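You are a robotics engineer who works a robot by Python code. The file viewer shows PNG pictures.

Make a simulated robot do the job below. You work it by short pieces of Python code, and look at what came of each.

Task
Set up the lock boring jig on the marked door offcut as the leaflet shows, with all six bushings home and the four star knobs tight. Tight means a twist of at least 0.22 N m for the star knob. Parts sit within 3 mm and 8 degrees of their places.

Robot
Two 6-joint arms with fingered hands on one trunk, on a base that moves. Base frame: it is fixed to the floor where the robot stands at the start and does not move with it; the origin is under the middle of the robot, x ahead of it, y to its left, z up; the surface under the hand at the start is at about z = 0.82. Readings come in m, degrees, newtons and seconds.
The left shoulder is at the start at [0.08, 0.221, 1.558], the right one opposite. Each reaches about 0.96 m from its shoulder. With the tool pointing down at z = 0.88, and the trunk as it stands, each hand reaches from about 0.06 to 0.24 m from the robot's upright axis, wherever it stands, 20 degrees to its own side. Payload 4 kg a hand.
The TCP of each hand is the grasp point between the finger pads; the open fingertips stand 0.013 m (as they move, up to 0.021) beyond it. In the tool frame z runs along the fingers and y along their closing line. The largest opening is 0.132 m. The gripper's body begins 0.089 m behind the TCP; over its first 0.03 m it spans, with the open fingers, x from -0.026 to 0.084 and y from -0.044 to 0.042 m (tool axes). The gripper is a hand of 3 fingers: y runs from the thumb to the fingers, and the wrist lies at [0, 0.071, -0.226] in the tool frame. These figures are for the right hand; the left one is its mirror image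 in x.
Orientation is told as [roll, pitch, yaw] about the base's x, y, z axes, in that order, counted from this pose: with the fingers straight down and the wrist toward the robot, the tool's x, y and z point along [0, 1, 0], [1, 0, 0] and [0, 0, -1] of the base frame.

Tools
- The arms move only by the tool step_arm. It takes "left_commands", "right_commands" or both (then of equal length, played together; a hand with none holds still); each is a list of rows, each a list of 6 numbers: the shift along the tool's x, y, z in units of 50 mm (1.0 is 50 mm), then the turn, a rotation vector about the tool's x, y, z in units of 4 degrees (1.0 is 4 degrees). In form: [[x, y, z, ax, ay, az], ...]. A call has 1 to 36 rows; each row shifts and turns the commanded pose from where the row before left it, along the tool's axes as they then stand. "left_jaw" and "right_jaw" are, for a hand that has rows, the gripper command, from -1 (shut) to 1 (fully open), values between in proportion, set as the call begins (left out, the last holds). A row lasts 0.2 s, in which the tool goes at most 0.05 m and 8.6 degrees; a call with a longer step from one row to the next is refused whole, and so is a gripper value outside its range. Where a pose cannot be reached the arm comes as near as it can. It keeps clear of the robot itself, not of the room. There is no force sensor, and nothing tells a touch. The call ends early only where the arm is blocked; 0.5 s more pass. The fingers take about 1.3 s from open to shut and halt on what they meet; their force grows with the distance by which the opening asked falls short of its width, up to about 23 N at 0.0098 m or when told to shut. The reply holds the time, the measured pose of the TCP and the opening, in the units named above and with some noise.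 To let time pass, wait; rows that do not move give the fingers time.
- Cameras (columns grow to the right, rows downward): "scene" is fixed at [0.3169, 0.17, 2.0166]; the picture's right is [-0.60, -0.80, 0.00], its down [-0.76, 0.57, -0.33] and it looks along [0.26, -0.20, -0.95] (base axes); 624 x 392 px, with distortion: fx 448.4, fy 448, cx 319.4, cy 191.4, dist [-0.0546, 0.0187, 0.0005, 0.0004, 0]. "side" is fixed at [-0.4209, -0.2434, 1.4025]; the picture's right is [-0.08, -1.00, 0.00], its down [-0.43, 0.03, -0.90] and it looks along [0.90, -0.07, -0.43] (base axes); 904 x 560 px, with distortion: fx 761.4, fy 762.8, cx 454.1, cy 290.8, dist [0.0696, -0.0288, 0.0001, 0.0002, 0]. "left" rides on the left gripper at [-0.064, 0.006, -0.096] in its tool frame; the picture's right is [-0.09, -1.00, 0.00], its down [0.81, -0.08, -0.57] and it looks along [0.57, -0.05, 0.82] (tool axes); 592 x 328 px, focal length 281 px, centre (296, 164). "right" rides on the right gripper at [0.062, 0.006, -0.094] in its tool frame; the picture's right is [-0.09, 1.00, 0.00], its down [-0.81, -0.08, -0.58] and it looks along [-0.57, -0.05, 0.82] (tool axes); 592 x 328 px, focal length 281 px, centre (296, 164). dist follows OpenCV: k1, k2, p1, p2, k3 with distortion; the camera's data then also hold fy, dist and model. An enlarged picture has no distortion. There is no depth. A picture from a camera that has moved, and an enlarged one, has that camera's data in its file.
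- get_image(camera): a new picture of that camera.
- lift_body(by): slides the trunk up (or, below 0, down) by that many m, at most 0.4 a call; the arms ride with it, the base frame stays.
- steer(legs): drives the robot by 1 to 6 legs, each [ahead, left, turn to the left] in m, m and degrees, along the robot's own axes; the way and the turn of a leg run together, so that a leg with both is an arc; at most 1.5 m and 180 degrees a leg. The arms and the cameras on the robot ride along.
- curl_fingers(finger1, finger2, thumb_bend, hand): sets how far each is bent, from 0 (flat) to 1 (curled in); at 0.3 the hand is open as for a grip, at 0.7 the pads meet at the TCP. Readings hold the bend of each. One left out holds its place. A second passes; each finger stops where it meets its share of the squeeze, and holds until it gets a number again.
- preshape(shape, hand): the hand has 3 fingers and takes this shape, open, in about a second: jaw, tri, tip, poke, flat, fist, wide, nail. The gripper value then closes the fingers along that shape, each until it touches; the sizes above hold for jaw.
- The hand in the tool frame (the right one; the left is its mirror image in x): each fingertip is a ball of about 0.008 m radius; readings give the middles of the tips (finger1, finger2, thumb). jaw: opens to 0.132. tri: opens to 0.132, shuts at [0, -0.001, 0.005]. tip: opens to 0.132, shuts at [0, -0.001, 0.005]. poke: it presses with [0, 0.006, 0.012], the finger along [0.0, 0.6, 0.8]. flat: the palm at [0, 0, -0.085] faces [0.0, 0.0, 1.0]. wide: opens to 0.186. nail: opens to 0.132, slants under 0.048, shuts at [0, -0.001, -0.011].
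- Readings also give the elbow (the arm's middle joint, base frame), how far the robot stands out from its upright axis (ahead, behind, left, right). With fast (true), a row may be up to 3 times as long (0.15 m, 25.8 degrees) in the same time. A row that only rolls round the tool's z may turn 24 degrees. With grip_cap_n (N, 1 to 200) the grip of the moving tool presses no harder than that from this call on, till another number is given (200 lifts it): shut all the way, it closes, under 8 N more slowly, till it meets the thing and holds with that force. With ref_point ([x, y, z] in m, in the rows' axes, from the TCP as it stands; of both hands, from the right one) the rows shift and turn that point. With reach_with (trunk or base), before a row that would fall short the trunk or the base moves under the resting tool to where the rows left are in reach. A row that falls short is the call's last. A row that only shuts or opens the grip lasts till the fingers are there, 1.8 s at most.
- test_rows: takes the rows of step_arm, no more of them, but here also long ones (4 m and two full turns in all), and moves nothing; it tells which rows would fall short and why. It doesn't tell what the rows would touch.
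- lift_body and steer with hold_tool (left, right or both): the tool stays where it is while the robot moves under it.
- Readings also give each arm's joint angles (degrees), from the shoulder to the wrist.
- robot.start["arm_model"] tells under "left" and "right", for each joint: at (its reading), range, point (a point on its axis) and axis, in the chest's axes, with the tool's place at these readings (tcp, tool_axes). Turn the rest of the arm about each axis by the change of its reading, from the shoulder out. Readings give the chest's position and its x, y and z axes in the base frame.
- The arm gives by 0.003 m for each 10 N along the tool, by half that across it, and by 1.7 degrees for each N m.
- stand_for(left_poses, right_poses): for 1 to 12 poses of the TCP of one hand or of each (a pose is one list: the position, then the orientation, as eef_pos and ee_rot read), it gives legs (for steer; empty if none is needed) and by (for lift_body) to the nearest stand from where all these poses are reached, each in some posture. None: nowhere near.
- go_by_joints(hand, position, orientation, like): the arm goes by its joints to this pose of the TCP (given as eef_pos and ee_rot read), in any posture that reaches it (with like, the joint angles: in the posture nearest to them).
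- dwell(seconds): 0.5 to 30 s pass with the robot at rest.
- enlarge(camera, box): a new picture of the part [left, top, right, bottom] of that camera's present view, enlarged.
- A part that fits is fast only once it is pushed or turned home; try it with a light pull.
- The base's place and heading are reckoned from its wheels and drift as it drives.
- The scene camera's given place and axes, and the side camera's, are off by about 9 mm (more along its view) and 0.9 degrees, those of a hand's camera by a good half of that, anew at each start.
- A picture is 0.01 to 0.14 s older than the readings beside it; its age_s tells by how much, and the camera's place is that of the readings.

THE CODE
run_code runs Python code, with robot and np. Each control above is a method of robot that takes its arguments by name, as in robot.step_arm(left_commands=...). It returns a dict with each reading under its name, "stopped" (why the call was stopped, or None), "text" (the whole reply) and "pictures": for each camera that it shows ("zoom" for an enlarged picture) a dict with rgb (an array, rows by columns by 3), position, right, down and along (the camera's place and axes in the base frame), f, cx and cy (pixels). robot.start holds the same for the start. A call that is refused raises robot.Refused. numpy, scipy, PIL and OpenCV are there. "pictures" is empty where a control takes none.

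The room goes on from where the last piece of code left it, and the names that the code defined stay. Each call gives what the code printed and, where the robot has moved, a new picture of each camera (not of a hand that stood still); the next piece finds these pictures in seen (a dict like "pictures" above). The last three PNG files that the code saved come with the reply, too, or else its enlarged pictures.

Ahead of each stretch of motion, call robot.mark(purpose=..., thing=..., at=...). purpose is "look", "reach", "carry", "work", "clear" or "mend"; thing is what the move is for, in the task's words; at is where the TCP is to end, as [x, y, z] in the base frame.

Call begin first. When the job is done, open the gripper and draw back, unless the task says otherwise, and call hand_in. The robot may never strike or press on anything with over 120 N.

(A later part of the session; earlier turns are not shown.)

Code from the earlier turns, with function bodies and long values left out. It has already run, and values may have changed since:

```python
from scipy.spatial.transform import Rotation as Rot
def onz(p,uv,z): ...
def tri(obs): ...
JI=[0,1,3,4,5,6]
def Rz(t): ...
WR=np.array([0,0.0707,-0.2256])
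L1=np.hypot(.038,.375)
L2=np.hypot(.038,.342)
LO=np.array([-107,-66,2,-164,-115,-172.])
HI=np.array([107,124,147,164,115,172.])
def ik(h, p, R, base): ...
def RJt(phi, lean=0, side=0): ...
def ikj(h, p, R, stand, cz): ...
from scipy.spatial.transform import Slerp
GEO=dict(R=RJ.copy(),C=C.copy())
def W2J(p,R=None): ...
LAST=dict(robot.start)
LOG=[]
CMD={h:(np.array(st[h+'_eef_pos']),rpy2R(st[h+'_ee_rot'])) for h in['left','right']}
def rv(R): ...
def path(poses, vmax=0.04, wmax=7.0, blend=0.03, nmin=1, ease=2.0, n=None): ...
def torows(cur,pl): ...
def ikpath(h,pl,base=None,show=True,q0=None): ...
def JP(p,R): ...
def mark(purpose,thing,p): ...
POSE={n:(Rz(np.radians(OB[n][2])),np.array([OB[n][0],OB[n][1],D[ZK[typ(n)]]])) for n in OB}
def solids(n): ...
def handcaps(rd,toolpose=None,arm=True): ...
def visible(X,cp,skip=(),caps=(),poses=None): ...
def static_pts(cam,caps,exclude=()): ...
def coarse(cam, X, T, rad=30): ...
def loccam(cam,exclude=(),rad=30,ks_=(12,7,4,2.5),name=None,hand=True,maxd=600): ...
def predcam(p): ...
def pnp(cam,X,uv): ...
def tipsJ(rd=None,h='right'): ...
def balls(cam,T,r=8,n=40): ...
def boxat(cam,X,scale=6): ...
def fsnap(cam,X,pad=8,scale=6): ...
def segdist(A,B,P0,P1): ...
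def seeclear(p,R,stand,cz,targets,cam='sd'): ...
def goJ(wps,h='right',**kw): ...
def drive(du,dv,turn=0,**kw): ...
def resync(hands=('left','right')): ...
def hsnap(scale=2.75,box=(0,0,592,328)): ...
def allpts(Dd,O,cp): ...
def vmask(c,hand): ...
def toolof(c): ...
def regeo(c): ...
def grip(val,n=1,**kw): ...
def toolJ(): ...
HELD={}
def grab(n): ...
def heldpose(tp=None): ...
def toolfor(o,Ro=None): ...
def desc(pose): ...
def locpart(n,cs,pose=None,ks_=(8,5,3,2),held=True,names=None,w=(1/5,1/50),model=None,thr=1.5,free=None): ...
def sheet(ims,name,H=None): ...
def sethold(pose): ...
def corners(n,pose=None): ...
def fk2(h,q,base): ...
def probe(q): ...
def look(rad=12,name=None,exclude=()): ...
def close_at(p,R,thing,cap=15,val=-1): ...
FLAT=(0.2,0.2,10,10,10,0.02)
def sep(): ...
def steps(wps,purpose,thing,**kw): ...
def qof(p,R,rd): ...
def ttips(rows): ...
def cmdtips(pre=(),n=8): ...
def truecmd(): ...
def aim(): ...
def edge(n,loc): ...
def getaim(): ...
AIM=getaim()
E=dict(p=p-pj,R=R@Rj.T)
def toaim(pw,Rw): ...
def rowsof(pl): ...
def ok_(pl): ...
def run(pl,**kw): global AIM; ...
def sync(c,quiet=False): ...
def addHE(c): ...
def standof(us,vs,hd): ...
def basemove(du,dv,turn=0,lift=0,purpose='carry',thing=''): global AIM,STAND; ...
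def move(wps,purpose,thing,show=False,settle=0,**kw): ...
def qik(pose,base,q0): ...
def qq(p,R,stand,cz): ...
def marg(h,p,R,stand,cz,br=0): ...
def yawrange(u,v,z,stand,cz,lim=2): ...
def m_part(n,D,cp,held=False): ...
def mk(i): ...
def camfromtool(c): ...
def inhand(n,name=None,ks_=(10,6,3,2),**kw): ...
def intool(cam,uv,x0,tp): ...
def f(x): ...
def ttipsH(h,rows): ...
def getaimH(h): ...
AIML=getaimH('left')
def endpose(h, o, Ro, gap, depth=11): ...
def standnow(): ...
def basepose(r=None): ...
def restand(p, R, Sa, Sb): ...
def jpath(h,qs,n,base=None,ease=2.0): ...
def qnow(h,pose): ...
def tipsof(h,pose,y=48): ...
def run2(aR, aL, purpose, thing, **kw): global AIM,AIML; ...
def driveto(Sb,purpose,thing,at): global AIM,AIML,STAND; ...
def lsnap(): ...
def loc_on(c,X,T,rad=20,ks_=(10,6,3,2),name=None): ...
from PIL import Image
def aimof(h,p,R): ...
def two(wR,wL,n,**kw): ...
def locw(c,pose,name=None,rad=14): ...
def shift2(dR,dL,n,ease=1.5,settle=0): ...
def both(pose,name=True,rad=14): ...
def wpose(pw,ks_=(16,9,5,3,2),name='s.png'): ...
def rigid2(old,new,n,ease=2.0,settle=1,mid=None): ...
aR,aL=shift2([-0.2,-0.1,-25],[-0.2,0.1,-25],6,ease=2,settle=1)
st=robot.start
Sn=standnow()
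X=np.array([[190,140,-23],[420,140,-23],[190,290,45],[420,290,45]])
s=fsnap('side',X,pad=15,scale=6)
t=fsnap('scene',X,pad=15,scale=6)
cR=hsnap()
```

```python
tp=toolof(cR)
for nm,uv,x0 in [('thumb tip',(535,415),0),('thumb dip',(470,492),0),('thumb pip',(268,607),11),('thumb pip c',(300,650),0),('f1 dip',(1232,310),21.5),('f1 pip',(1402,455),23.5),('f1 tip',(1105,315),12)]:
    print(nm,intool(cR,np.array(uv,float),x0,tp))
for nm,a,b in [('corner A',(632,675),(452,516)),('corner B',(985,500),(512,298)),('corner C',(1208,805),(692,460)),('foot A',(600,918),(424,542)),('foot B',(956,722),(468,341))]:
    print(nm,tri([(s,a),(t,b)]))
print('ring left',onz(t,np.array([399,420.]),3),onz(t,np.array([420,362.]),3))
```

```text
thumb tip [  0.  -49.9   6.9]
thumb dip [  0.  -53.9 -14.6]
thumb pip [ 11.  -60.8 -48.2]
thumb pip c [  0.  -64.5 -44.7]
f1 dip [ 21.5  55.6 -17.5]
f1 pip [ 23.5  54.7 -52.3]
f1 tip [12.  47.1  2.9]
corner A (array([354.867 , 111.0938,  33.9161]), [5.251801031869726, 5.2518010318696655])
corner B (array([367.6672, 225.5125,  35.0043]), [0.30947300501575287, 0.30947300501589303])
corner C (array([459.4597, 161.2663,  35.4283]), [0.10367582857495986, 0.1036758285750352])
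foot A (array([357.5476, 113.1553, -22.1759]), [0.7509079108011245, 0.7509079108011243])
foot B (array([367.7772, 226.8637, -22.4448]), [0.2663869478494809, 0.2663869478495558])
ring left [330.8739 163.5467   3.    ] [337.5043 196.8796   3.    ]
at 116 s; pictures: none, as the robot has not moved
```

```python
def sdf_scene(P,skip=()):
    out={}
    def cy(Q,r,z0,z1):
        d=np.c_[np.hypot(Q[:,0],Q[:,1])-r,np.abs(Q[:,2]-(z0+z1)/2)-abs(z1-z0)/2]; return np.linalg.norm(np.maximum(d,0),axis=1)+np.minimum(d.max(1),0)
    def bx(Q,c,h):
        d=np.abs(Q-c)-h; return np.linalg.norm(np.maximum(d,0),axis=1)+np.minimum(d.max(1),0)
    for n,(R,o) in POSE.items():
        if n in skip: continue
        Q=(P-o)@R; out[n]=np.min([bx(Q,np.array(s[1]),np.array(s[2])) if s[0]=='b' else cy(Q,*s[1:]) for s in solids(n)],0)
    out['base']=bx(P,[0,0,-11.6],[175,97.5,11.6]); out['table']=bx(P,[100,90,-43.3],[750,202,20]); out['wall']=292-P[:,1]
    for i,(a,b) in enumerate([(150,-44.6),(150,59.4),(-150,-44.6),(-150,59.4)]):
        if 'stud%d'%i not in skip: out['stud%d'%i]=cy(P-[a,b,0],4,0,69.6)
    out['pins']=np.min([cy(P-[a,b,0],5,0,28.9) for a,b in [(131,7.4),(-131,7.4),(-30,-68.5),(60,-68.5),(-40,83.3),(60,83.3)]],0)
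    out['pot1']=cy(P-[395,166,0],70,-23,38); out['pot2']=cy(P-[400,-10,0],72,-23,38)
    out['leaflet']=np.maximum.reduce([(105+0.56*(P[:,2]+23)-P[:,1])/1.146,P[:,0]+207,P[:,2]-241])
    return out
def hand_sph(op,g=1):
    # spheres (tool frame, mm) of the hand at this opening
    y=op/2+8; S=[]
    def seg(a,b,ra,rb,n=5):
        for t in np.linspace(0,1,n): S.append([*(np.array(a,float)*(1-t)+np.array(b,float)*t),ra*(1-t)+rb*t])
    d=48-y
    for x in(12,-12): pts=[(x,y,5),(x,55.6-0.85*d,-17.5+0.08*d),(x,54.7-0.42*d,-52+0.1*d),(x,26,-95)]; seg(pts[0],pts[1],8,10); seg(pts[1],pts[2],10,12.5); seg(pts[2],pts[3],12.5,14)
    pts=[(0,-y-1,4.5),(0,-54+0.85*d,-15+0.08*d),(0,-62+0.42*d,-47+0.1*d),(0,-30,-95)]; seg(pts[0],pts[1],8,9.5); seg(pts[1],pts[2],9.5,13); seg(pts[2],pts[3],13,14)
    seg((0,-15,-112),(0,15,-112),28,28,3); seg((0,5,-135),(0,0,-226),42,46); seg((0,0,-226),(0,85,-226),46,46); seg((g*70,6,-104),(g*30,6,-130),17,10,4)
    return np.array(S)
def clear(pl,op,skip=(),held=None,g=1,top=5,sub=3,quiet=False):
    S=hand_sph(op,g); best_={}; PJ=[W2J(*a) for a in pl]; Q=[]
    for i,(a,b) in enumerate(zip(PJ[:-1],PJ[1:])):
        for t in np.arange(sub)/sub: Q.append((i+t,a[0]*(1-t)+b[0]*t,a[1]@Rot.from_rotvec(t*rv(a[1].T@b[1])).as_matrix()))
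    Q.append((len(PJ)-1,*PJ[-1]))
    if held:
        C=[]
        for s_ in solids(held):
            if s_[0]=='b': C+=[np.array(s_[1])+np.array(s_[2])*[a,b,c] for a in np.linspace(-1,1,13) for b in np.linspace(-1,1,7) for c in(-1,0,1)]
            else: C+=[[s_[1]*np.cos(a),s_[1]*np.sin(a),z] for a in np.arange(12)*np.pi/6 for z in s_[2:4]]
        C=np.array(C)@HELD['R'].T+HELD['t']; S=np.vstack([S,np.c_[C,np.zeros(len(C))]]); skip=tuple(skip)+(held,)
    for i,p,R in Q:
        for k,d in sdf_scene(p+S[:,:3]@R.T,skip).items():
            d=d-S[:,3]; j=d.argmin()
            if k not in best_ or d[j]<best_[k][0]: best_[k]=(round(float(d[j]),1),round(float(i),1),'held' if S[j,3]==0 else S[j,:3].round().astype(int).tolist())
    o=sorted(best_.items(),key=lambda a:a[1][0])[:top]
    if not quiet: print('clear',o)
    return o
# drift of the drive, from the offcut: the readings put it at (10.07,3.14), it was at (7.75,5.4)
GEO['C']=GEO['C']+GEO['R']@np.array([2.3,-2.2,0])/1000
p,R=W2J(*AIM); CMD['right']=JP(p+E['p'],E['R']@R); pR,RR=toolJ(); pL,RL=W2J(*AIML); print(pR,pL)
Rb,ob=POSE['bl']; Gt=np.array([0.7,-7,-12.5]); GR=RJt(-90,60); pickb=(ob+Rb@Gt,Rb@GR); hov=(pickb[0]-pickb[1][:,2]*28+[0,0,22],pickb[1]); print(pickb[0],hov[0])
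rel=[JP(pR+[d,0,z],RR) for d,z in((6,0),(15,0.5),(22,4))]
mid=Rot.from_matrix([RR,pickb[1]]); sl=Slerp([0,1],mid)
plR=rel+path([rel[-1],JP(pR+[27,3,62],sl(0.12).as_matrix()),JP([225,150,108],sl(0.7).as_matrix()),JP(*hov)],ease=2.0,blend=0.04)
n=len(plR); print(n); ikpath('right',plR); clear(plR[3:],80); clear([JP(*hov),JP(*pickb)],62,sub=8)
relL=[JP(pL+[-d,0,z],RL) for d,z in((6,0),(15,0.5),(22,4))]
plL=relL+path([relL[-1],JP(pL+[-27,0,75],RL),JP([-230,-25,160],RL),JP([-400,-80,175],RL)],n=n-3,ease=2.0,blend=0.04); ikpath('left',plL); clear(plL[3:],80,g=-1)
```

```text
[83.18    6.0725 54.4627] [-75.4068   4.7379  53.3668]
[263.7011 253.493   27.7707] [261.6981 229.3271  63.7707]
15
right 15 rows; q min [ 18. -11.  75.  53. -91.  21.] max [ 32.   1. 110.  72. -50.  91.] step 11.0 unreach 0
clear [('w', (17.6, 0.0, [-12, 48, 5])), ('pins', (18.2, 0.0, [12, 48, 5])), ('pot1', (20.2, 11.0, [-12, 56, -18])), ('bl', (24.4, 11.0, [-12, 48, 5])), ('stud1', (24.4, 1.3, [12, 48, 5]))]
clear [('S4', (-0.1, 1.0, [0, -43, -5])), ('bl', (3.6, 0.8, [0, -40, 4])), ('S3', (9.0, 1.0, [0, -52, -30])), ('pot1', (9.1, 1.0, [-12, 51, -51])), ('wall', (23.3, 1.0, [0, -40, 4]))]
left 15 rows; q min [ -15.   15.   68.   57. -131.   75.] max [ 23.  24.  86.  60. -90.  91.] step 6.0 unreach 0
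clear [('w', (9.6, 0.0, [-12, 48, 5])), ('pins', (12.8, 0.0, [-12, 48, 5])), ('stud2', (24.2, 0.0, [12, 56, -18])), ('stud3', (28.8, 0.0, [-12, 56, -18])), ('base', (39.1, 0.0, [12, 48, 5]))]
at 116 s; pictures: none, as the robot has not moved
```

```python
Gt=np.array([0.8,-7,-9.8]); GR=RJt(-90,60,4); pickb=(ob+Rb@Gt,Rb@GR); hov=(pickb[0]-pickb[1][:,2]*28+[0,0,22],pickb[1])
print('tips in block frame',(Gt+np.array([[12,35,5],[-12,35,5],[0,-36,4.5]])@GR.T).round(1))
sl=Slerp([0,1],Rot.from_matrix([RR,pickb[1]]))
plR=rel+path([rel[-1],JP(pR+[27,3,62],sl(0.12).as_matrix()),JP([225,150,108],sl(0.7).as_matrix()),JP(*hov)],ease=2.0,blend=0.04)
n=len(plR); ikpath('right',plR); clear(plR[3:],80); clear([JP(*hov),JP(*pickb)],62,sub=8)
plL=relL+path([relL[-1],JP(pL+[-27,0,75],RL),JP([-230,-25,160],Rz(np.radians(15))@RL),JP([-400,-80,175],Rz(np.radians(38))@RL)],n=n-3,ease=2.0,blend=0.04); ikpath('left',plL); clear(plL[3:],80,g=-1)
toR=lambda pl:[toaim(*a) for a in pl]
r=run2(toR(plR[:6]),plL[:6],'clear','door offcut') if False else None
aR=toR(plR); rR,rL=torows(AIM,aR),torows(AIML,plL); print(robot.test_rows(right_commands=rR,left_commands=rL)['text'][:600])
```

```text
tips in block frame [[ 36.3   3.3  -4.4]
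 [ 34.8  -8.7 -25.1]
 [-35.3  -3.1  -9.5]]
right 15 rows; q min [ 18. -11.  75.  55. -91.  21.] max [ 33.   1. 110.  76. -52.  91.] step 11.0 unreach 0
clear [('w', (17.5, 0.0, [-12, 48, 5])), ('pins', (18.1, 0.0, [12, 48, 5])), ('pot1', (18.7, 11.0, [-12, 56, -18])), ('bl', (24.2, 11.0, [-12, 48, 5])), ('stud1', (24.3, 1.3, [12, 48, 5]))]
clear [('bl', (3.1, 1.0, [-12, 39, 5])), ('S4', (4.0, 1.0, [0, -42, 0])), ('pot1', (7.9, 1.0, [-12, 51, -51])), ('S3', (15.0, 1.0, [0, -49, -22])), ('wall', (23.3, 1.0, [0, -40, 4]))]
left 15 rows; q min [ -15.   10.   68.   57. -106.   82.] max [ 27.  16.  96.  61. -90. 100.] step 7.0 unreach 0
clear [('w', (9.6, 0.0, [-12, 48, 5])), ('pins', (12.8, 0.0, [-12, 48, 5])), ('stud2', (24.2, 0.0, [12, 56, -18])), ('stud3', (28.8, 0.0, [-12, 56, -18])), ('base', (39.1, 0.0, [12, 48, 5]))]
every row is in reach
left fingertips at the last pose, as now bent (base frame): [[0.824, 0.2, 0.999], [0.801, 0.205, 0.999], [0.79, 0.114, 1.029]]
right fingertips at the last pose, as now bent (base frame): [[0.441, -0.53, 0.914], [0.436, -0.519, 0.893], [0.519, -0.47, 0.911]]
at 116 s; pictures: scene, side
```

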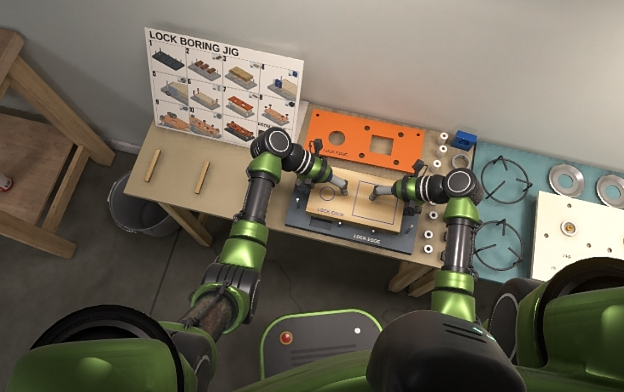

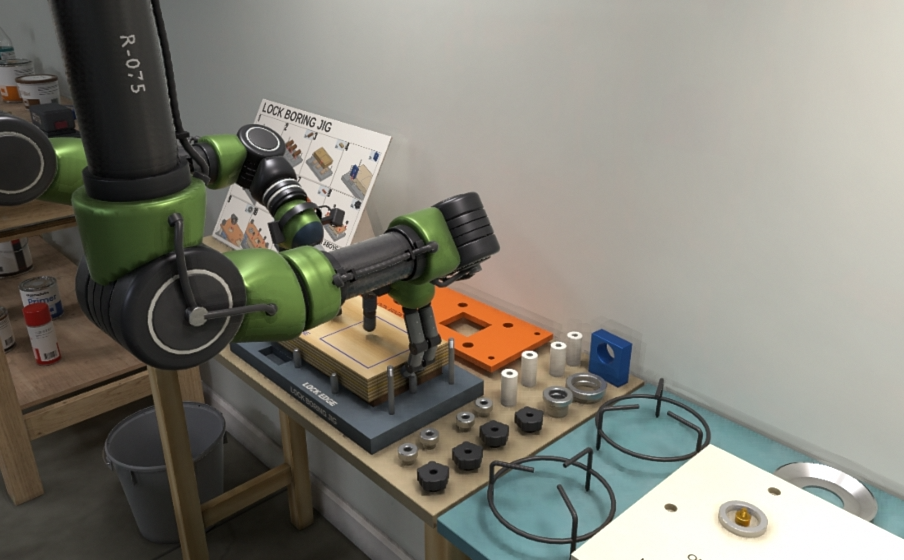

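```python
upR=JP(pR+[27,3,52],RR); upL=JP(pL+[-27,0,56],RL)
plR1=rel+path([rel[-1],upR],n=3,ease=1.5); plL1=relL+path([relL[-1],upL],n=3,ease=1.5)
r=run2(toR(plR1),plL1,'clear','door offcut')
plR=path([upR,JP([225,150,112],sl(0.65).as_matrix()),JP(*hov)],ease=2.0,blend=0.05); n=len(plR)
plL=path([upL,JP([-220,-25,160],Rz(np.radians(15))@RL),JP([-400,-80,175],Rz(np.radians(38))@RL)],n=n,ease=2.0,blend=0.05)
ikpath('right',plR); ikpath('left',plL); a=clear([upR]+plR,80); b=clear([upL]+plL,80,g=-1); assert a[0][1][0]>12 and b[0][1][0]>12
r=run2(toR(plR),plL,'reach','blue block',right_jaw=2*64/186-1)
h=look(rad=30,name='a.png')
p1,p2=wpose(POSE['w'],ks_=(6,3,2))
```

```text
t=117.5 right jig [111.7  10.6 106.6] err(jig mm) [1.5 1.5 0.1] rot err [-0.3  -0.15 -0.16] w 0.0798 tips [[12.2, 48.7, 5.4], [-12.0, 47.1, 4.8], [-0.5, -49.6, 3.8]] q [ 21.7  -6.9 104.7  58.4 -96.3  95.4] chest 1.5118 stopped None
t=117.5 left jig [-102.4    5.   110.5] err(jig mm) [-0.   0.3  1.1] rot err [-0.05  0.12 -0.12] w 0.0807 tips [[-11.8, 47.8, 4.8], [11.5, 46.9, 4.3], [0.6, -49.8, 5.0]] q [-12.6  14.8  79.6  58.1 -97.9  90. ] chest 1.5118 stopped None
right 11 rows; q min [ 22.  -7.  75.  55. -95.  20.] max [ 33.   1. 105.  76. -53.  94.] step 12.0 unreach 0
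left 11 rows; q min [ -11.    9.   80.   58. -106.   90.] max [ 28.  15.  97.  61. -98. 100.] step 5.0 unreach 0
clear [('pot1', (18.7, 11.0, [-12, 56, -18])), ('stud1', (23.2, 1.7, [12, 48, 5])), ('bl', (24.2, 11.0, [-12, 48, 5])), ('stud0', (33.7, 0.0, [-12, 48, 5])), ('S4', (37.1, 11.0, [0, -49, 4]))]
clear [('stud2', (31.0, 0.7, [12, 48, 5])), ('stud3', (35.5, 0.0, [-12, 48, 5])), ('w', (40.6, 0.0, [-12, 48, 5])), ('pins', (54.4, 0.0, [-12, 48, 5])), ('base', (81.8, 0.0, [12, 48, 5]))]
t=120.3 right jig [261.8 228.6  66.3] err(jig mm) [-1.  -0.7 -0.2] rot err [-0.42 -0.27 -0.2 ] w 0.0639 tips [[11.9, 39.6, 5.3], [-12.7, 40.0, 4.8], [-0.1, -40.4, 3.9]] q [ 33.3   0.8  75.4  75.3 -52.4  21. ] chest 1.5118 stopped None
t=120.3 left jig [-400.1  -81.1  175.9] err(jig mm) [-0.1 -1.1  0.9] rot err [ 0.2  -0.2  -0.09] w 0.0807 tips [[-12.1, 48.4, 5.4], [11.8, 47.2, 5.8], [0.6, -49.8, 5.0]] q [  27.9   10.1   96.8   61.  -106.3   99.6] chest 1.5118 stopped None
loccam n 229 inl 183 med 0.31 sd [0.09 0.16 0.07 0.89 0.39 0.27]
tool (vision) [258.12 230.31  65.11] y-heading -94.68 z [ 0.0388  0.8621 -0.5052] E [-4.61  0.33 -1.6 ] [-0.43 -0.3   0.31]
w at [ 0.27  7.36 47.9 ] tilt/yaw(deg about u,v,z) [0.02 0.33 0.35] ['24/51 med 0.83', '156/160 med 0.15'] sd [0.03 0.07 0.18 1.1  1.42 0.54]
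w at [ 0.28  7.41 47.99] tilt/yaw(deg about u,v,z) [-0.04  0.23  0.35] ['36/71 med 0.93', '308/312 med 0.28'] sd [0.03 0.05 0.13 0.94 1.17 0.48]
at 120 s; pictures: scene, right, left, side, a.png, s.png
```

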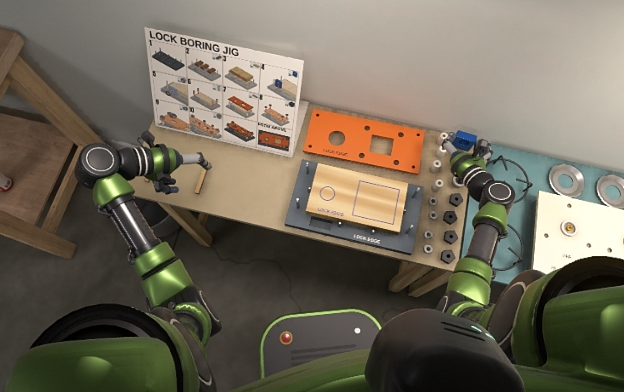

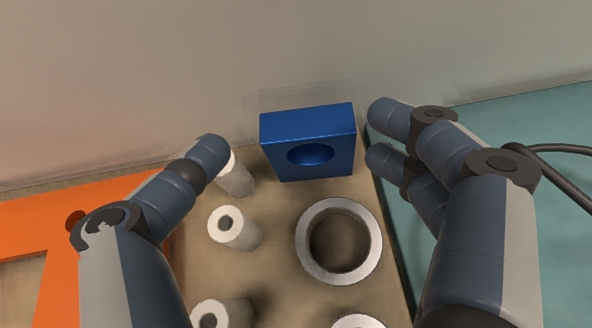

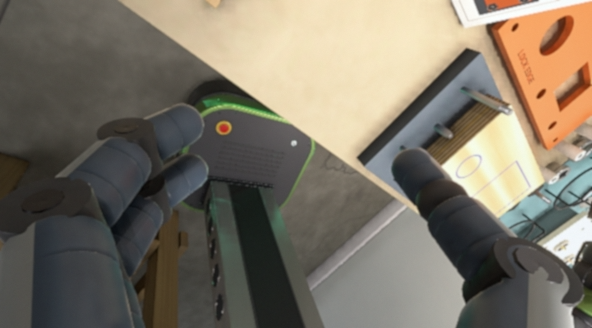

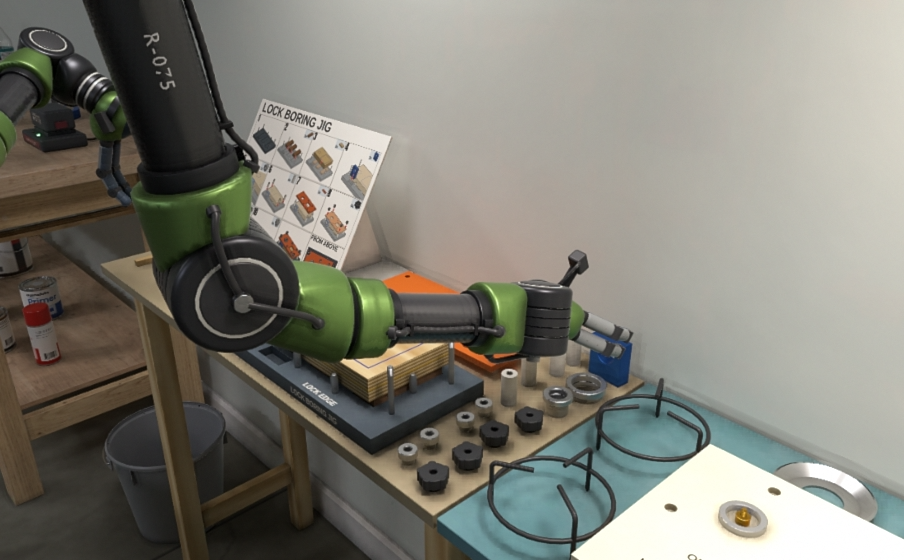

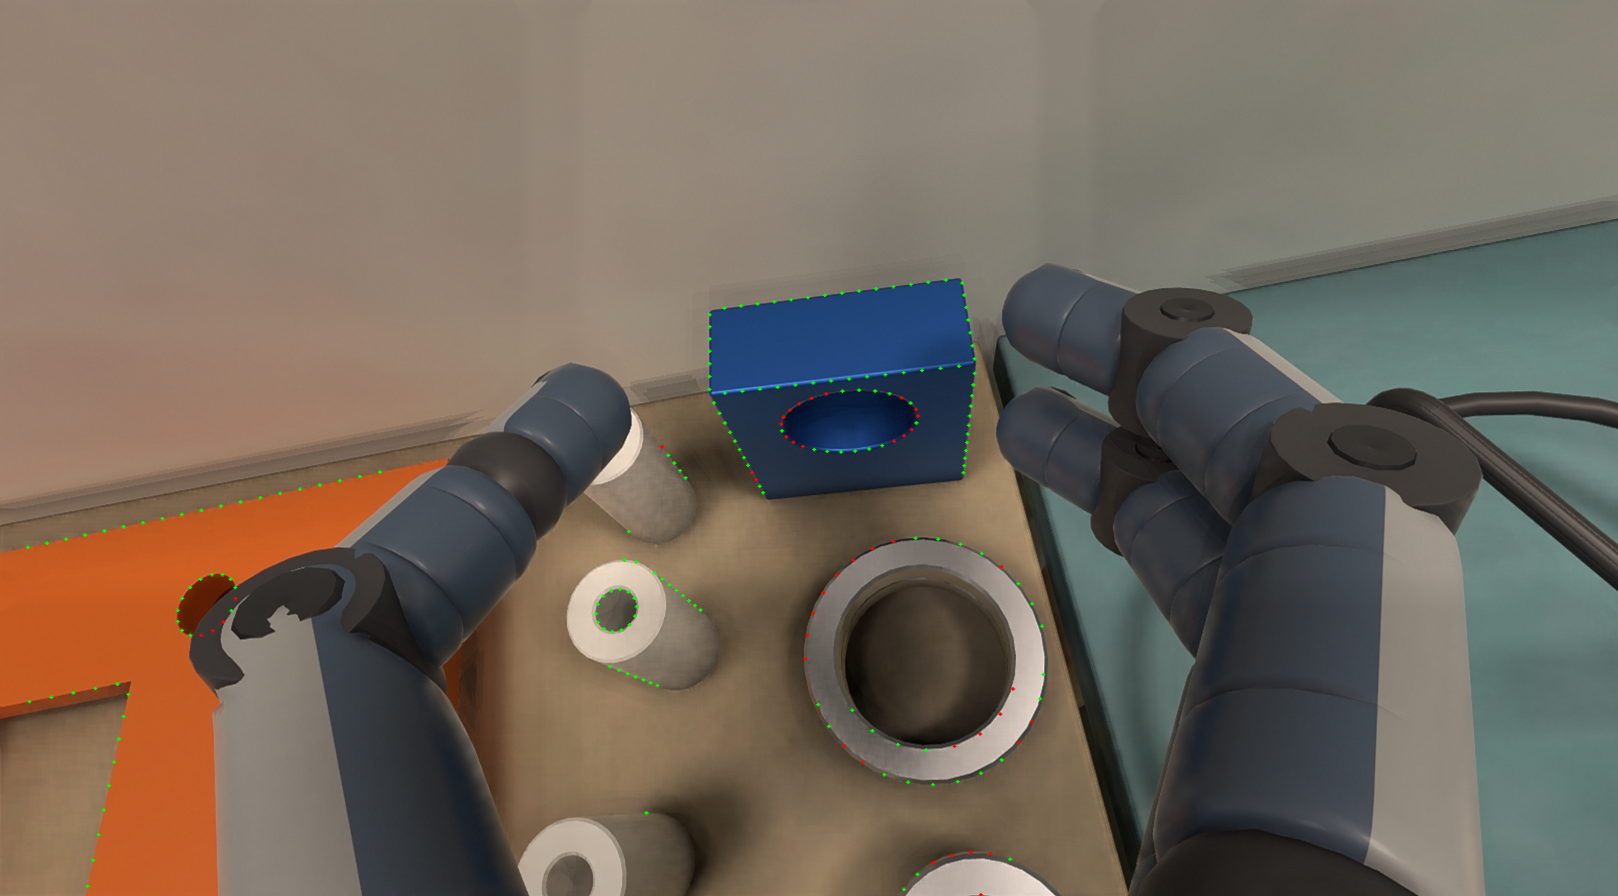

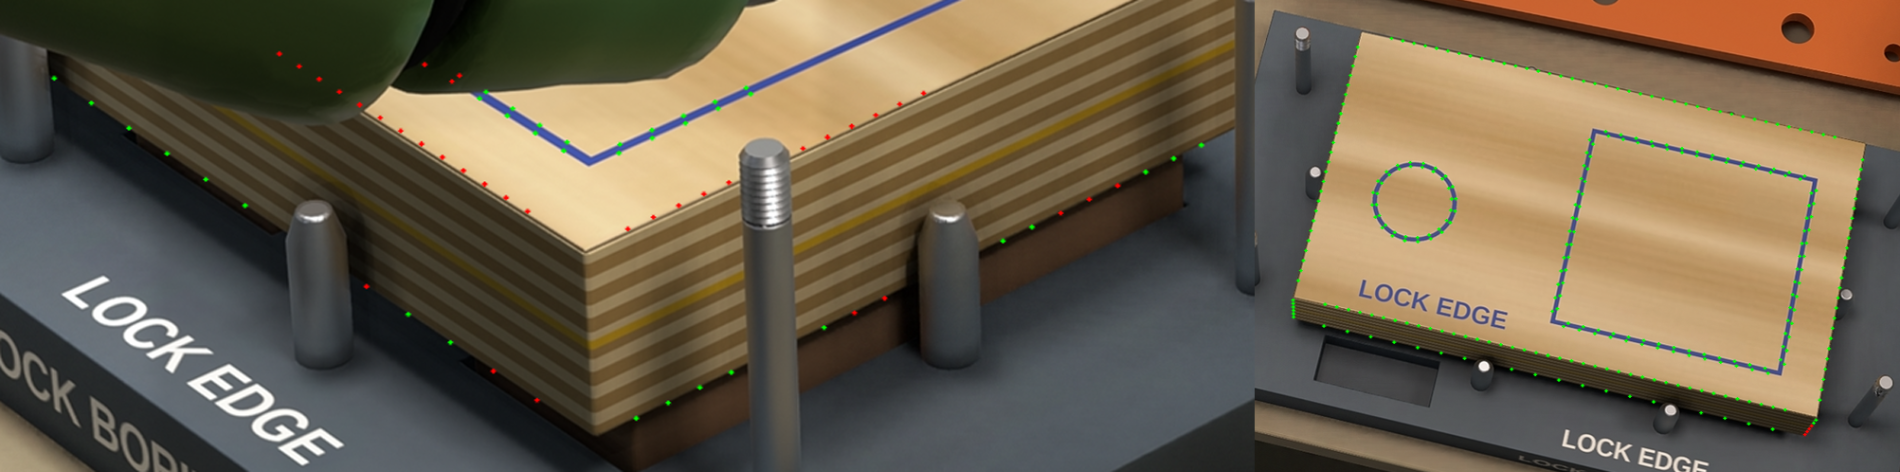

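```python
POSE['w']=(Rz(np.radians(0.35)),np.array([0.27,7.4,47.5]))
pb=locpart('bl',[h],held=False,w=FLAT,ks_=(4,2)); POSE['bl']=pb; Rb,ob=pb
pickb=(ob+Rb@Gt,Rb@GR)
w1=(pickb[0]-pickb[1][:,2]*14+[0,0,11],pickb[1])
clear(goJ([w1,pickb]),64)
move([w1,pickb],'reach','blue block',n=5,settle=1)
h=look(rad=8,name='a.png'); p,R=toolJ(); print('tips in block',((p+np.array(LAST['right_fingertips'])*1000@R.T-ob)@Rb).round(1))
```

```text
bl at [263.6  260.5   40.31] tilt/yaw(deg about u,v,z) [-0.    0.   -4.54] ['80/94 med 0.38'] sd [0.03 0.07 0.1  0.1  0.1  2.  ]
clear [('S4', (3.6, 2.0, [0, -43, 0])), ('bl', (3.9, 1.3, [-12, 40, 5])), ('pot1', (7.3, 2.0, [-12, 51, -51])), ('S3', (14.9, 2.0, [0, -50, -22])), ('wall', (23.4, 2.0, [0, -41, 4]))]
t=121.8 right jig [268.5 254.1  31.7] err(jig mm) [4.7 0.7 1.2] rot err [ 0.63  0.35 -0.46] w 0.0639 tips [[11.9, 39.6, 5.3], [-12.7, 40.0, 4.8], [-0.1, -40.4, 3.9]] q [ 33.6   7.6  60.3  82.9 -51.2   9.7] chest 1.5118 stopped None
loccam n 158 inl 113 med 0.41 sd [0.07 0.26 0.1  1.89 0.45 0.39]
tool (vision) [264.77 254.61  30.78] y-heading -94.41 z [ 0.0296  0.8733 -0.4862] E [-3.69  1.48 -1.33] [0.41 0.06 0.38]
tips in block [[ 41.7   4.7  -4.8]
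 [ 40.5  -7.7 -26. ]
 [-38.8  -2.5  -8.4]]
at 122 s; pictures: scene, right, side, a.png
```

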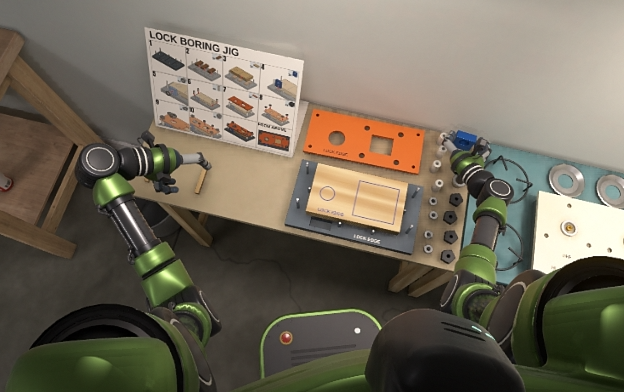

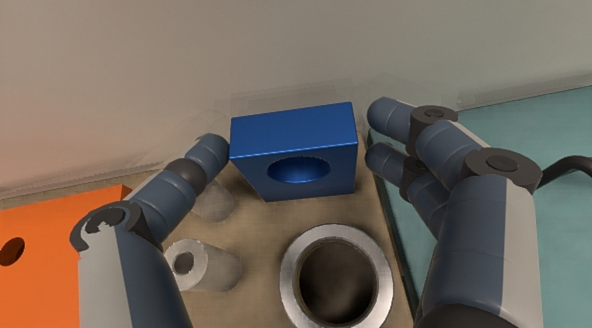

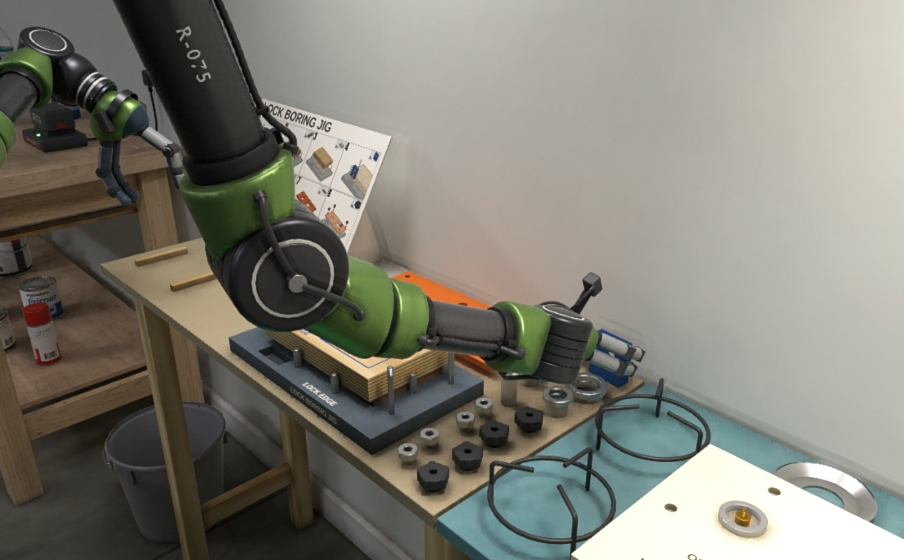

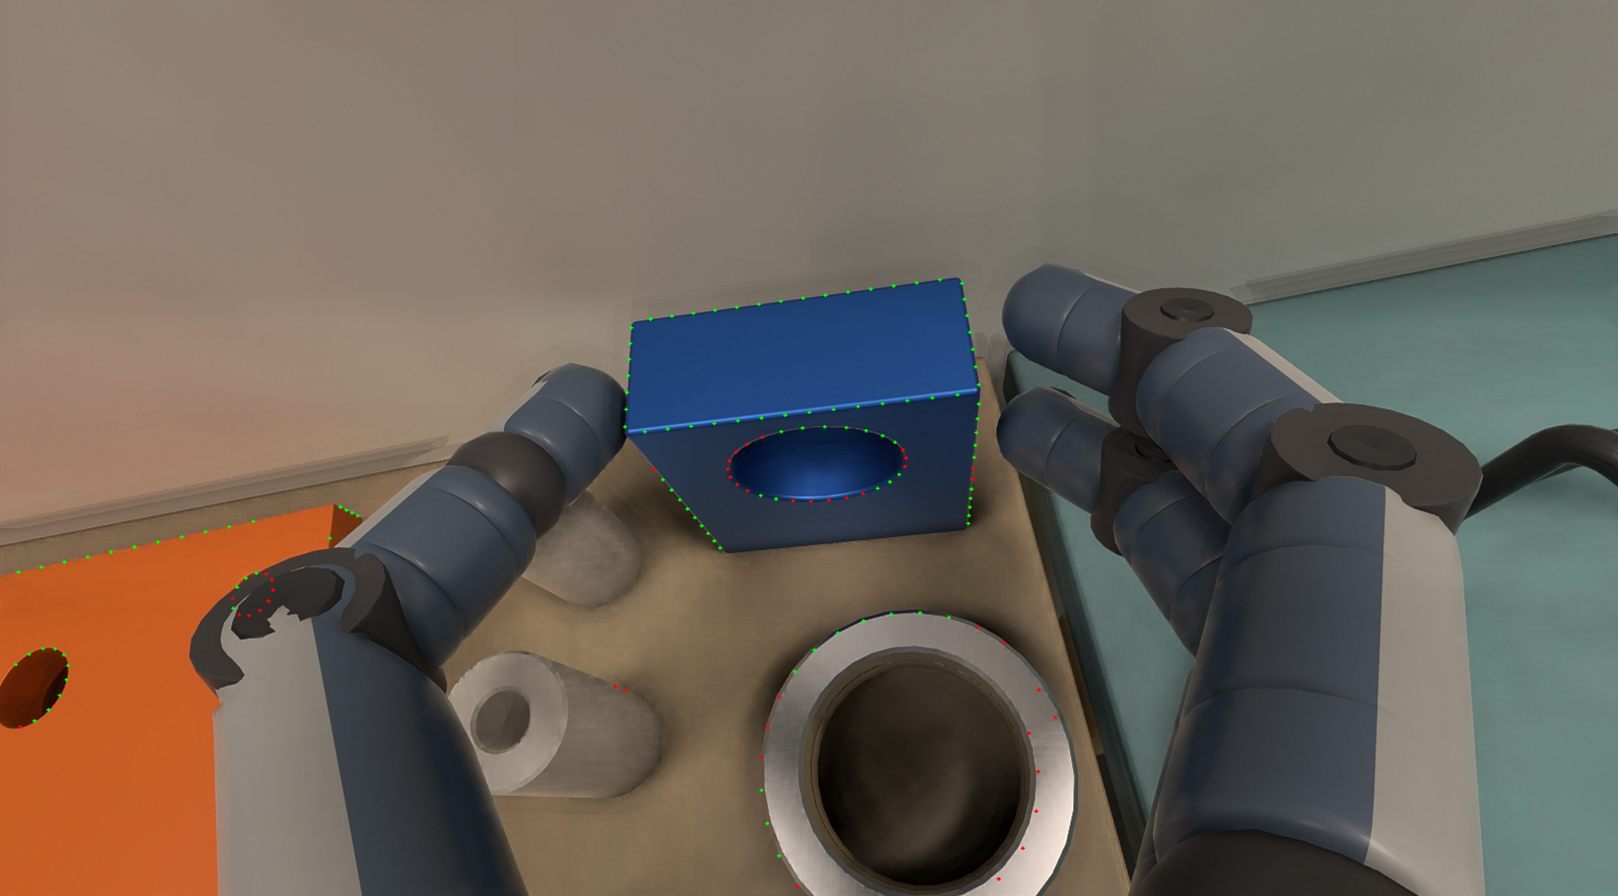

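```python
WJ=lambda op:2*op/186-1
mark('reach','blue block',CMD['right'][0]); grip(WJ(36),1,grip_cap_n=15); print('sep',sep())
h=look(rad=0,exclude=('bl',)); grab('bl'); c=inhand('bl',name='a.png',ks_=(14,8,4,2)); p,R=toolJ(); Rb,ob=POSE['bl']
print('tips in block',((p+np.array(LAST['right_fingertips'])*1000@R.T-ob)@Rb).round(1))
```

```text
t=123.1 right jig [268.4 254.3  31.7] err(jig mm) [ 3.7 -0.3  0.9] rot err [-0.42 -0.1  -0.42] w 0.0517 tips [[11.3, 32.8, 5.6], [-11.4, 34.5, 4.7], [0.1, -34.4, 3.0]] q [ 33.6   7.6  60.3  82.9 -51.2   9.7] chest 1.5118 stopped None
sep 68.05000000000001
loccam n 67 inl 49 med 0.31 sd [0.2  0.57 0.2  3.66 1.27 0.43]
tool (vision) [264.38 254.92  32.77] y-heading -94.67 z [ 0.0388  0.8639 -0.5021] E [-4.09  1.79  0.66] [-0.67 -0.68  0.2 ]
bl at [264.9  260.32  42.33] tilt/yaw(deg about u,v,z) [-1.33 -0.01 -3.76] ['66/95 med 0.28'] sd [0.05 0.06 0.1  0.81 2.   1.57]
in hand [10.97 -0.52 -0.11] [91.5 86.8 50.2]
tips in block [[ 33.2   4.7  -4.6]
 [ 33.4  -7.1 -24.1]
 [-34.6  -2.   -8.8]]
at 123 s; pictures: scene, right, side, a.png
```

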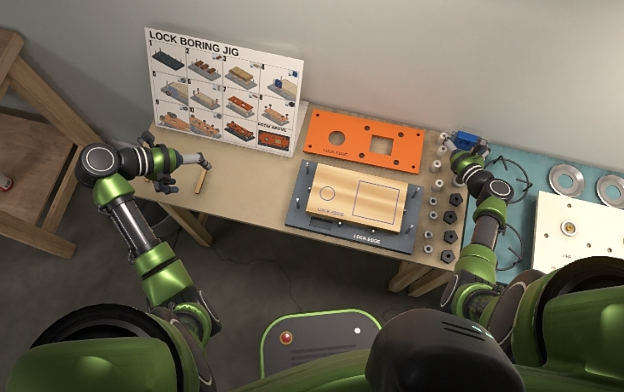

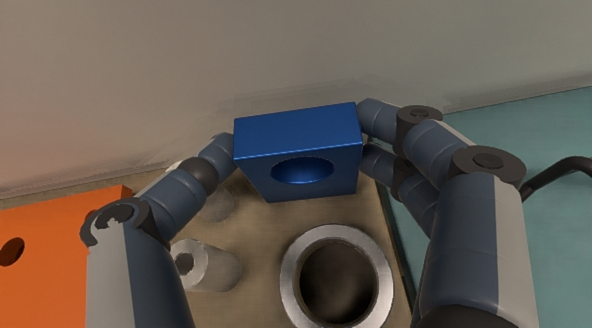

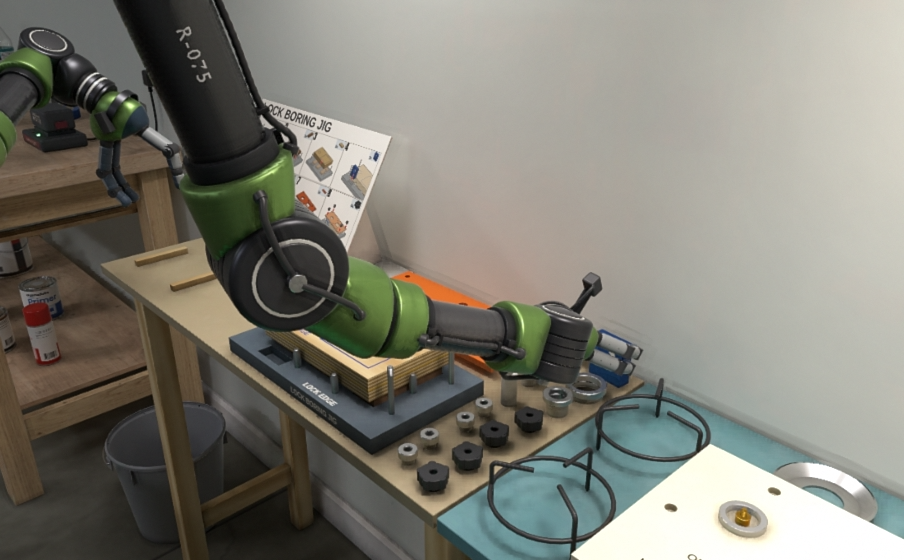

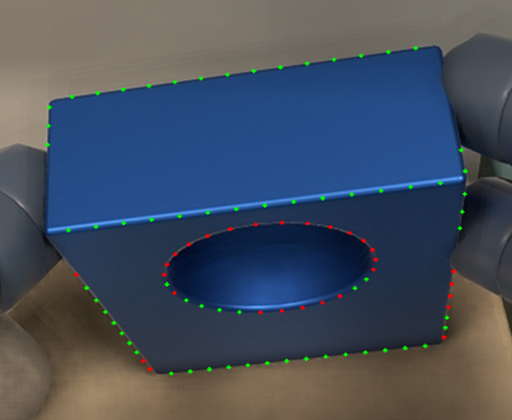

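```python
E['p']=np.array([-3.9,1.6,-1.0]); E['R']=Rot.from_rotvec(np.radians([0,-0.2,0.3])).as_matrix(); p,R=W2J(*AIM); CMD['right']=JP(p+E['p'],E['R']@R); POSE['bl']=heldpose()
def qaim(p,R,br): return ik('right',*toaim(*JP(p,R)),basepose())[br][0]
def fromaim(pw,Rw):
    p,R=W2J(pw,Rw); return JP(p+E['p'],E['R']@R)
def jplan(qs,n=None,ease=2.0):
    q0=qnow('right',AIM); pl,Q,S=jpath('right',[q0]+list(qs),n,ease=ease); return [fromaim(*a) for a in pl],Q
p,R=toolJ()
slot=np.array([-80,-75.4,0.])
qs=[qaim(p+[0,-6,45],R,0),qaim(p+[-25,-40,105],R,0),qaim(*toolfor(slot+[25,5,152]),1),qaim(*toolfor(slot+[0,-4,112]),1),qaim(*toolfor(slot+[0,-1.5,74]),1)]
print(np.round(qs))
pl,Q=jplan(qs); print(len(pl)); print(Q.round(0)); clear([CMD['right']]+pl[1:],55,held='bl',skip=('table',),top=8)
print(np.array([heldpose(W2J(*a))[1] for a in pl]).round(0).tolist())
t=robot.test_rows(right_commands=rowsof(pl)); print(t['text'],t.keys())
print(LAST['text'])
```

```text
[[ 34.   4.  73.  76. -53.  21.]
 [ 31.  -5.  93.  68. -54.  35.]
 [-57. -25. 110. 117.  35.   2.]
 [-61. -20. 100. 109.  36.  13.]
 [-60. -18.  92. 100.  34.  23.]]
18
[[ 33.   7.  63.  81. -52.  13.]
 [ 33.   3.  73.  76. -53.  21.]
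 [ 32.  -1.  85.  71. -54.  30.]
 [ 28.  -5.  92.  70. -51.  33.]
 [ 23.  -7.  95.  72. -46.  32.]
 [ 16.  -8.  96.  76. -39.  30.]
 [ 10. -10.  97.  80. -32.  27.]
 [  2. -11.  99.  84. -25.  25.]
 [ -5. -13. 100.  88. -17.  22.]
 [-13. -15. 102.  93.  -9.  19.]
 [-22. -17. 103.  97.  -1.  15.]
 [-30. -19. 105. 102.   8.  12.]
 [-39. -20. 106. 107.  16.   9.]
 [-47. -22. 108. 111.  24.   6.]
 [-55. -23. 108. 114.  32.   5.]
 [-60. -21. 101. 110.  35.  12.]
 [-60. -18.  94. 103.  34.  20.]
 [-60. -18.  92. 100.  34.  23.]]
clear [('table', (-0.3, 0.0, 'held')), ('w', (2.9, 15.3, 'held')), ('S4', (7.2, 0.0, [0, -38, 0])), ('pot1', (9.0, 0.0, [-12, 49, -51])), ('base', (10.0, 17.0, 'held')), ('c2', (13.6, 17.0, 'held')), ('pins', (15.1, 15.7, 'held')), ('S3', (15.9, 0.0, [0, -50, -30]))]
[[265.0, 259.0, 51.0], [262.0, 253.0, 82.0], [250.0, 236.0, 119.0], [220.0, 225.0, 148.0], [182.0, 221.0, 165.0], [142.0, 215.0, 178.0], [103.0, 203.0, 189.0], [65.0, 185.0, 198.0], [31.0, 161.0, 204.0], [0.0, 131.0, 205.0], [-24.0, 97.0, 202.0], [-42.0, 59.0, 194.0], [-54.0, 20.0, 183.0], [-58.0, -20.0, 170.0], [-61.0, -57.0, 151.0], [-73.0, -76.0, 116.0], [-80.0, -77.0, 85.0], [-80.0, -77.0, 74.0]]
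every row is in reach
right fingertips at the last pose, as now bent (base frame): [[0.526, -0.066, 0.914], [0.518, -0.057, 0.892], [0.575, -0.019, 0.908]] dict_keys(['stopped', 'text', 'every row is in reach', 'right fingertips at the last pose, as now bent (base frame)', 'pictures'])
time: 123.1
left_eef_pos: [0.8017, 0.1617, 1.0184]
left_ee_rot: [-0.3, 18.1, 76.0]
left_width: 0.0807
left_shape: jaw
left_bend: [0.46, 0.46, 0.45]
left_fingertips: [[-0.0121, 0.0484, 0.0054], [0.0118, 0.0472, 0.0058], [0.0006, -0.0498, 0.005]]
left_joint angles: [27.9, 10.1, 0.0, 96.8, 60.9, -106.2, 99.6]
left_elbow: [0.4936, 0.3254, 1.1462]
right_eef_pos: [0.4868, -0.5168, 0.8746]
right_ee_rot: [60.4, 4.3, -146.4]
right_width: 0.0517
right_shape: wide
right_bend: [0.55, 0.54, 0.54]
right_fingertips: [[0.0113, 0.0328, 0.0056], [-0.0114, 0.0345, 0.0047], [0.0001, -0.0344, 0.003]]
right_joint angles: [33.6, 7.6, 0.0, 60.3, 82.9, -51.2, 9.7]
right_elbow: [0.1892, -0.1175, 1.1468]
right joints allow a turn about the tool's z of: [70.0, -260.0]
trunk travel left (down, up): [-0.764, 0.076]
robot x, y, heading: [0.2035, 0.1942, -32.8]
stands out: [0.65, 0.29, 0.488, 0.498]
chest position: [0.2072, 0.1884, 1.5118]
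chest axes: [[0.8421, -0.5393, -0.0021], [0.5393, 0.8421, 0.0001], [0.0017, -0.0012, 1.0]]
at 123 s; pictures: scene, side
```

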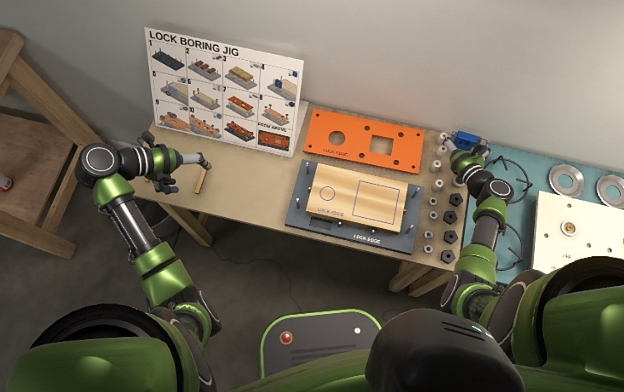

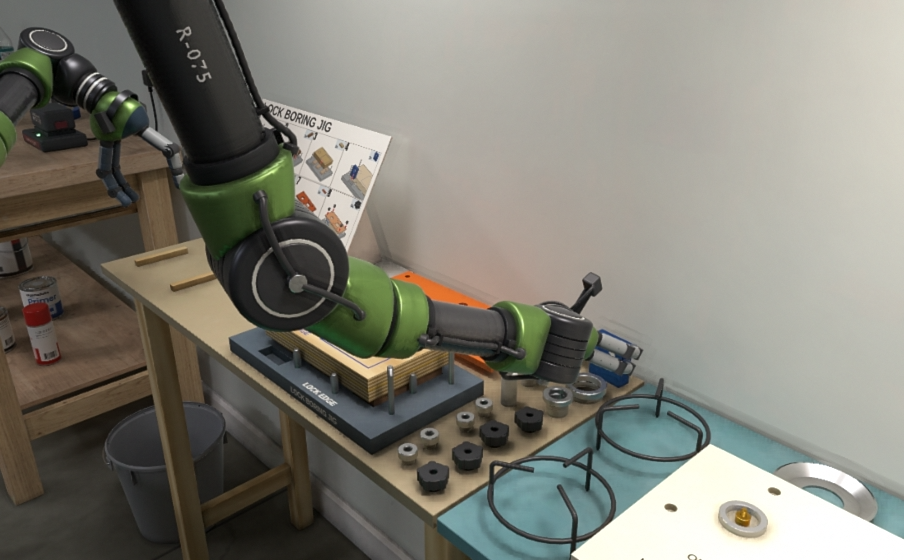

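```python
qs=[qaim(p+[0,-6,45],R,0),qaim(p+[-25,-40,100],R,0),np.array([-20,-17.,96,95,-3,18]),qaim(*toolfor(slot+[18,-6,150]),1),qaim(*toolfor(slot+[0,-11,112]),1),qaim(*toolfor(slot+[0,-3,75]),1)]
best_=None
for n in (19,20,21):
  for e_ in (2.0,2.3,2.6,3.0):
    try: pl,Q=jplan(qs,n,e_)
    except Exception as ex: continue
    q5=np.r_[Q[:,4],(Q[1:,4]+Q[:-1,4])/2]; rows=np.array(rowsof(pl)); okk=(np.linalg.norm(rows[:,:3],axis=1).max()<0.98)and(np.linalg.norm(rows[:,3:],axis=1).max()<2.1)
    m=np.abs(q5).min()
    if okk and (best_ is None or m>best_[0]+0.2): best_=(m,n,e_,pl,Q)
m,n,e_,pl,Q=best_; print(m,n,e_,Q[:,4].round(1)); a=clear([CMD['right']]+pl[1:],55,held='bl',top=6)
print(np.array([heldpose(W2J(*a))[1] for a in pl]).round(0).tolist())
pl=pl+[pl[-1]]; ok_(pl); mark('carry','blue block',pl[-1][0]); r=run(pl); POSE['bl']=heldpose()
h=look(rad=30,name='a.png'); c=inhand('bl',name='b.png')
```

```text
1.786732630988343 19 2.6 [-51.4 -52.3 -53.3 -52.1 -47.5 -41.7 -35.4 -28.7 -21.7 -14.4  -6.7   1.8  10.5  19.3  28.1  35.7  36.4  34.9  34.2]
clear [('table', (-0.3, 0.0, 'held')), ('w', (5.0, 18.0, 'held')), ('S4', (7.2, 0.0, [0, -38, 0])), ('pot1', (9.0, 0.0, [-12, 49, -51])), ('base', (11.0, 18.0, 'held')), ('c2', (15.1, 18.0, 'held'))]
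[[265.0, 260.0, 48.0], [264.0, 256.0, 71.0], [255.0, 243.0, 105.0], [233.0, 227.0, 132.0], [197.0, 219.0, 146.0], [158.0, 212.0, 150.0], [121.0, 201.0, 152.0], [85.0, 184.0, 152.0], [53.0, 161.0, 150.0], [25.0, 134.0, 144.0], [1.0, 104.0, 137.0], [-20.0, 71.0, 137.0], [-39.0, 37.0, 144.0], [-53.0, 1.0, 149.0], [-61.0, -38.0, 151.0], [-67.0, -74.0, 139.0], [-77.0, -82.0, 105.0], [-80.0, -80.0, 82.0], [-80.0, -78.0, 75.0]]
t=127.8 right jig [-76.5 -86.1  65.7] err(jig mm) [ 3.7 -2.5  0.3] rot err [ 0.08  0.43 -0.34] w 0.0515 tips [[11.3, 32.8, 5.6], [-11.4, 34.5, 4.7], [0.4, -32.9, 4.3]] q [-61.  -18.1  92.   99.7  34.6  24. ] chest 1.512 stopped None
loccam n 228 inl 197 med 0.32 sd [0.11 0.08 0.08 0.5  0.52 0.29]
tool (vision) [-79.8  -85.48  64.17] y-heading -90.82 z [-0.0191  0.8765 -0.4811] E [-3.53 -0.28 -2.16] [ 0.05 -0.11  0.3 ]
bl at [-79.96 -79.27  72.88] tilt/yaw(deg about u,v,z) [-1.19  0.12 -0.28] ['81/98 med 0.27'] sd [0.05 0.07 0.12 0.81 2.23 1.64]
in hand [10.6  -0.82  1.25] [90.3 86.2 50.9]
at 128 s; pictures: scene, right, side, a.png, b.png
```

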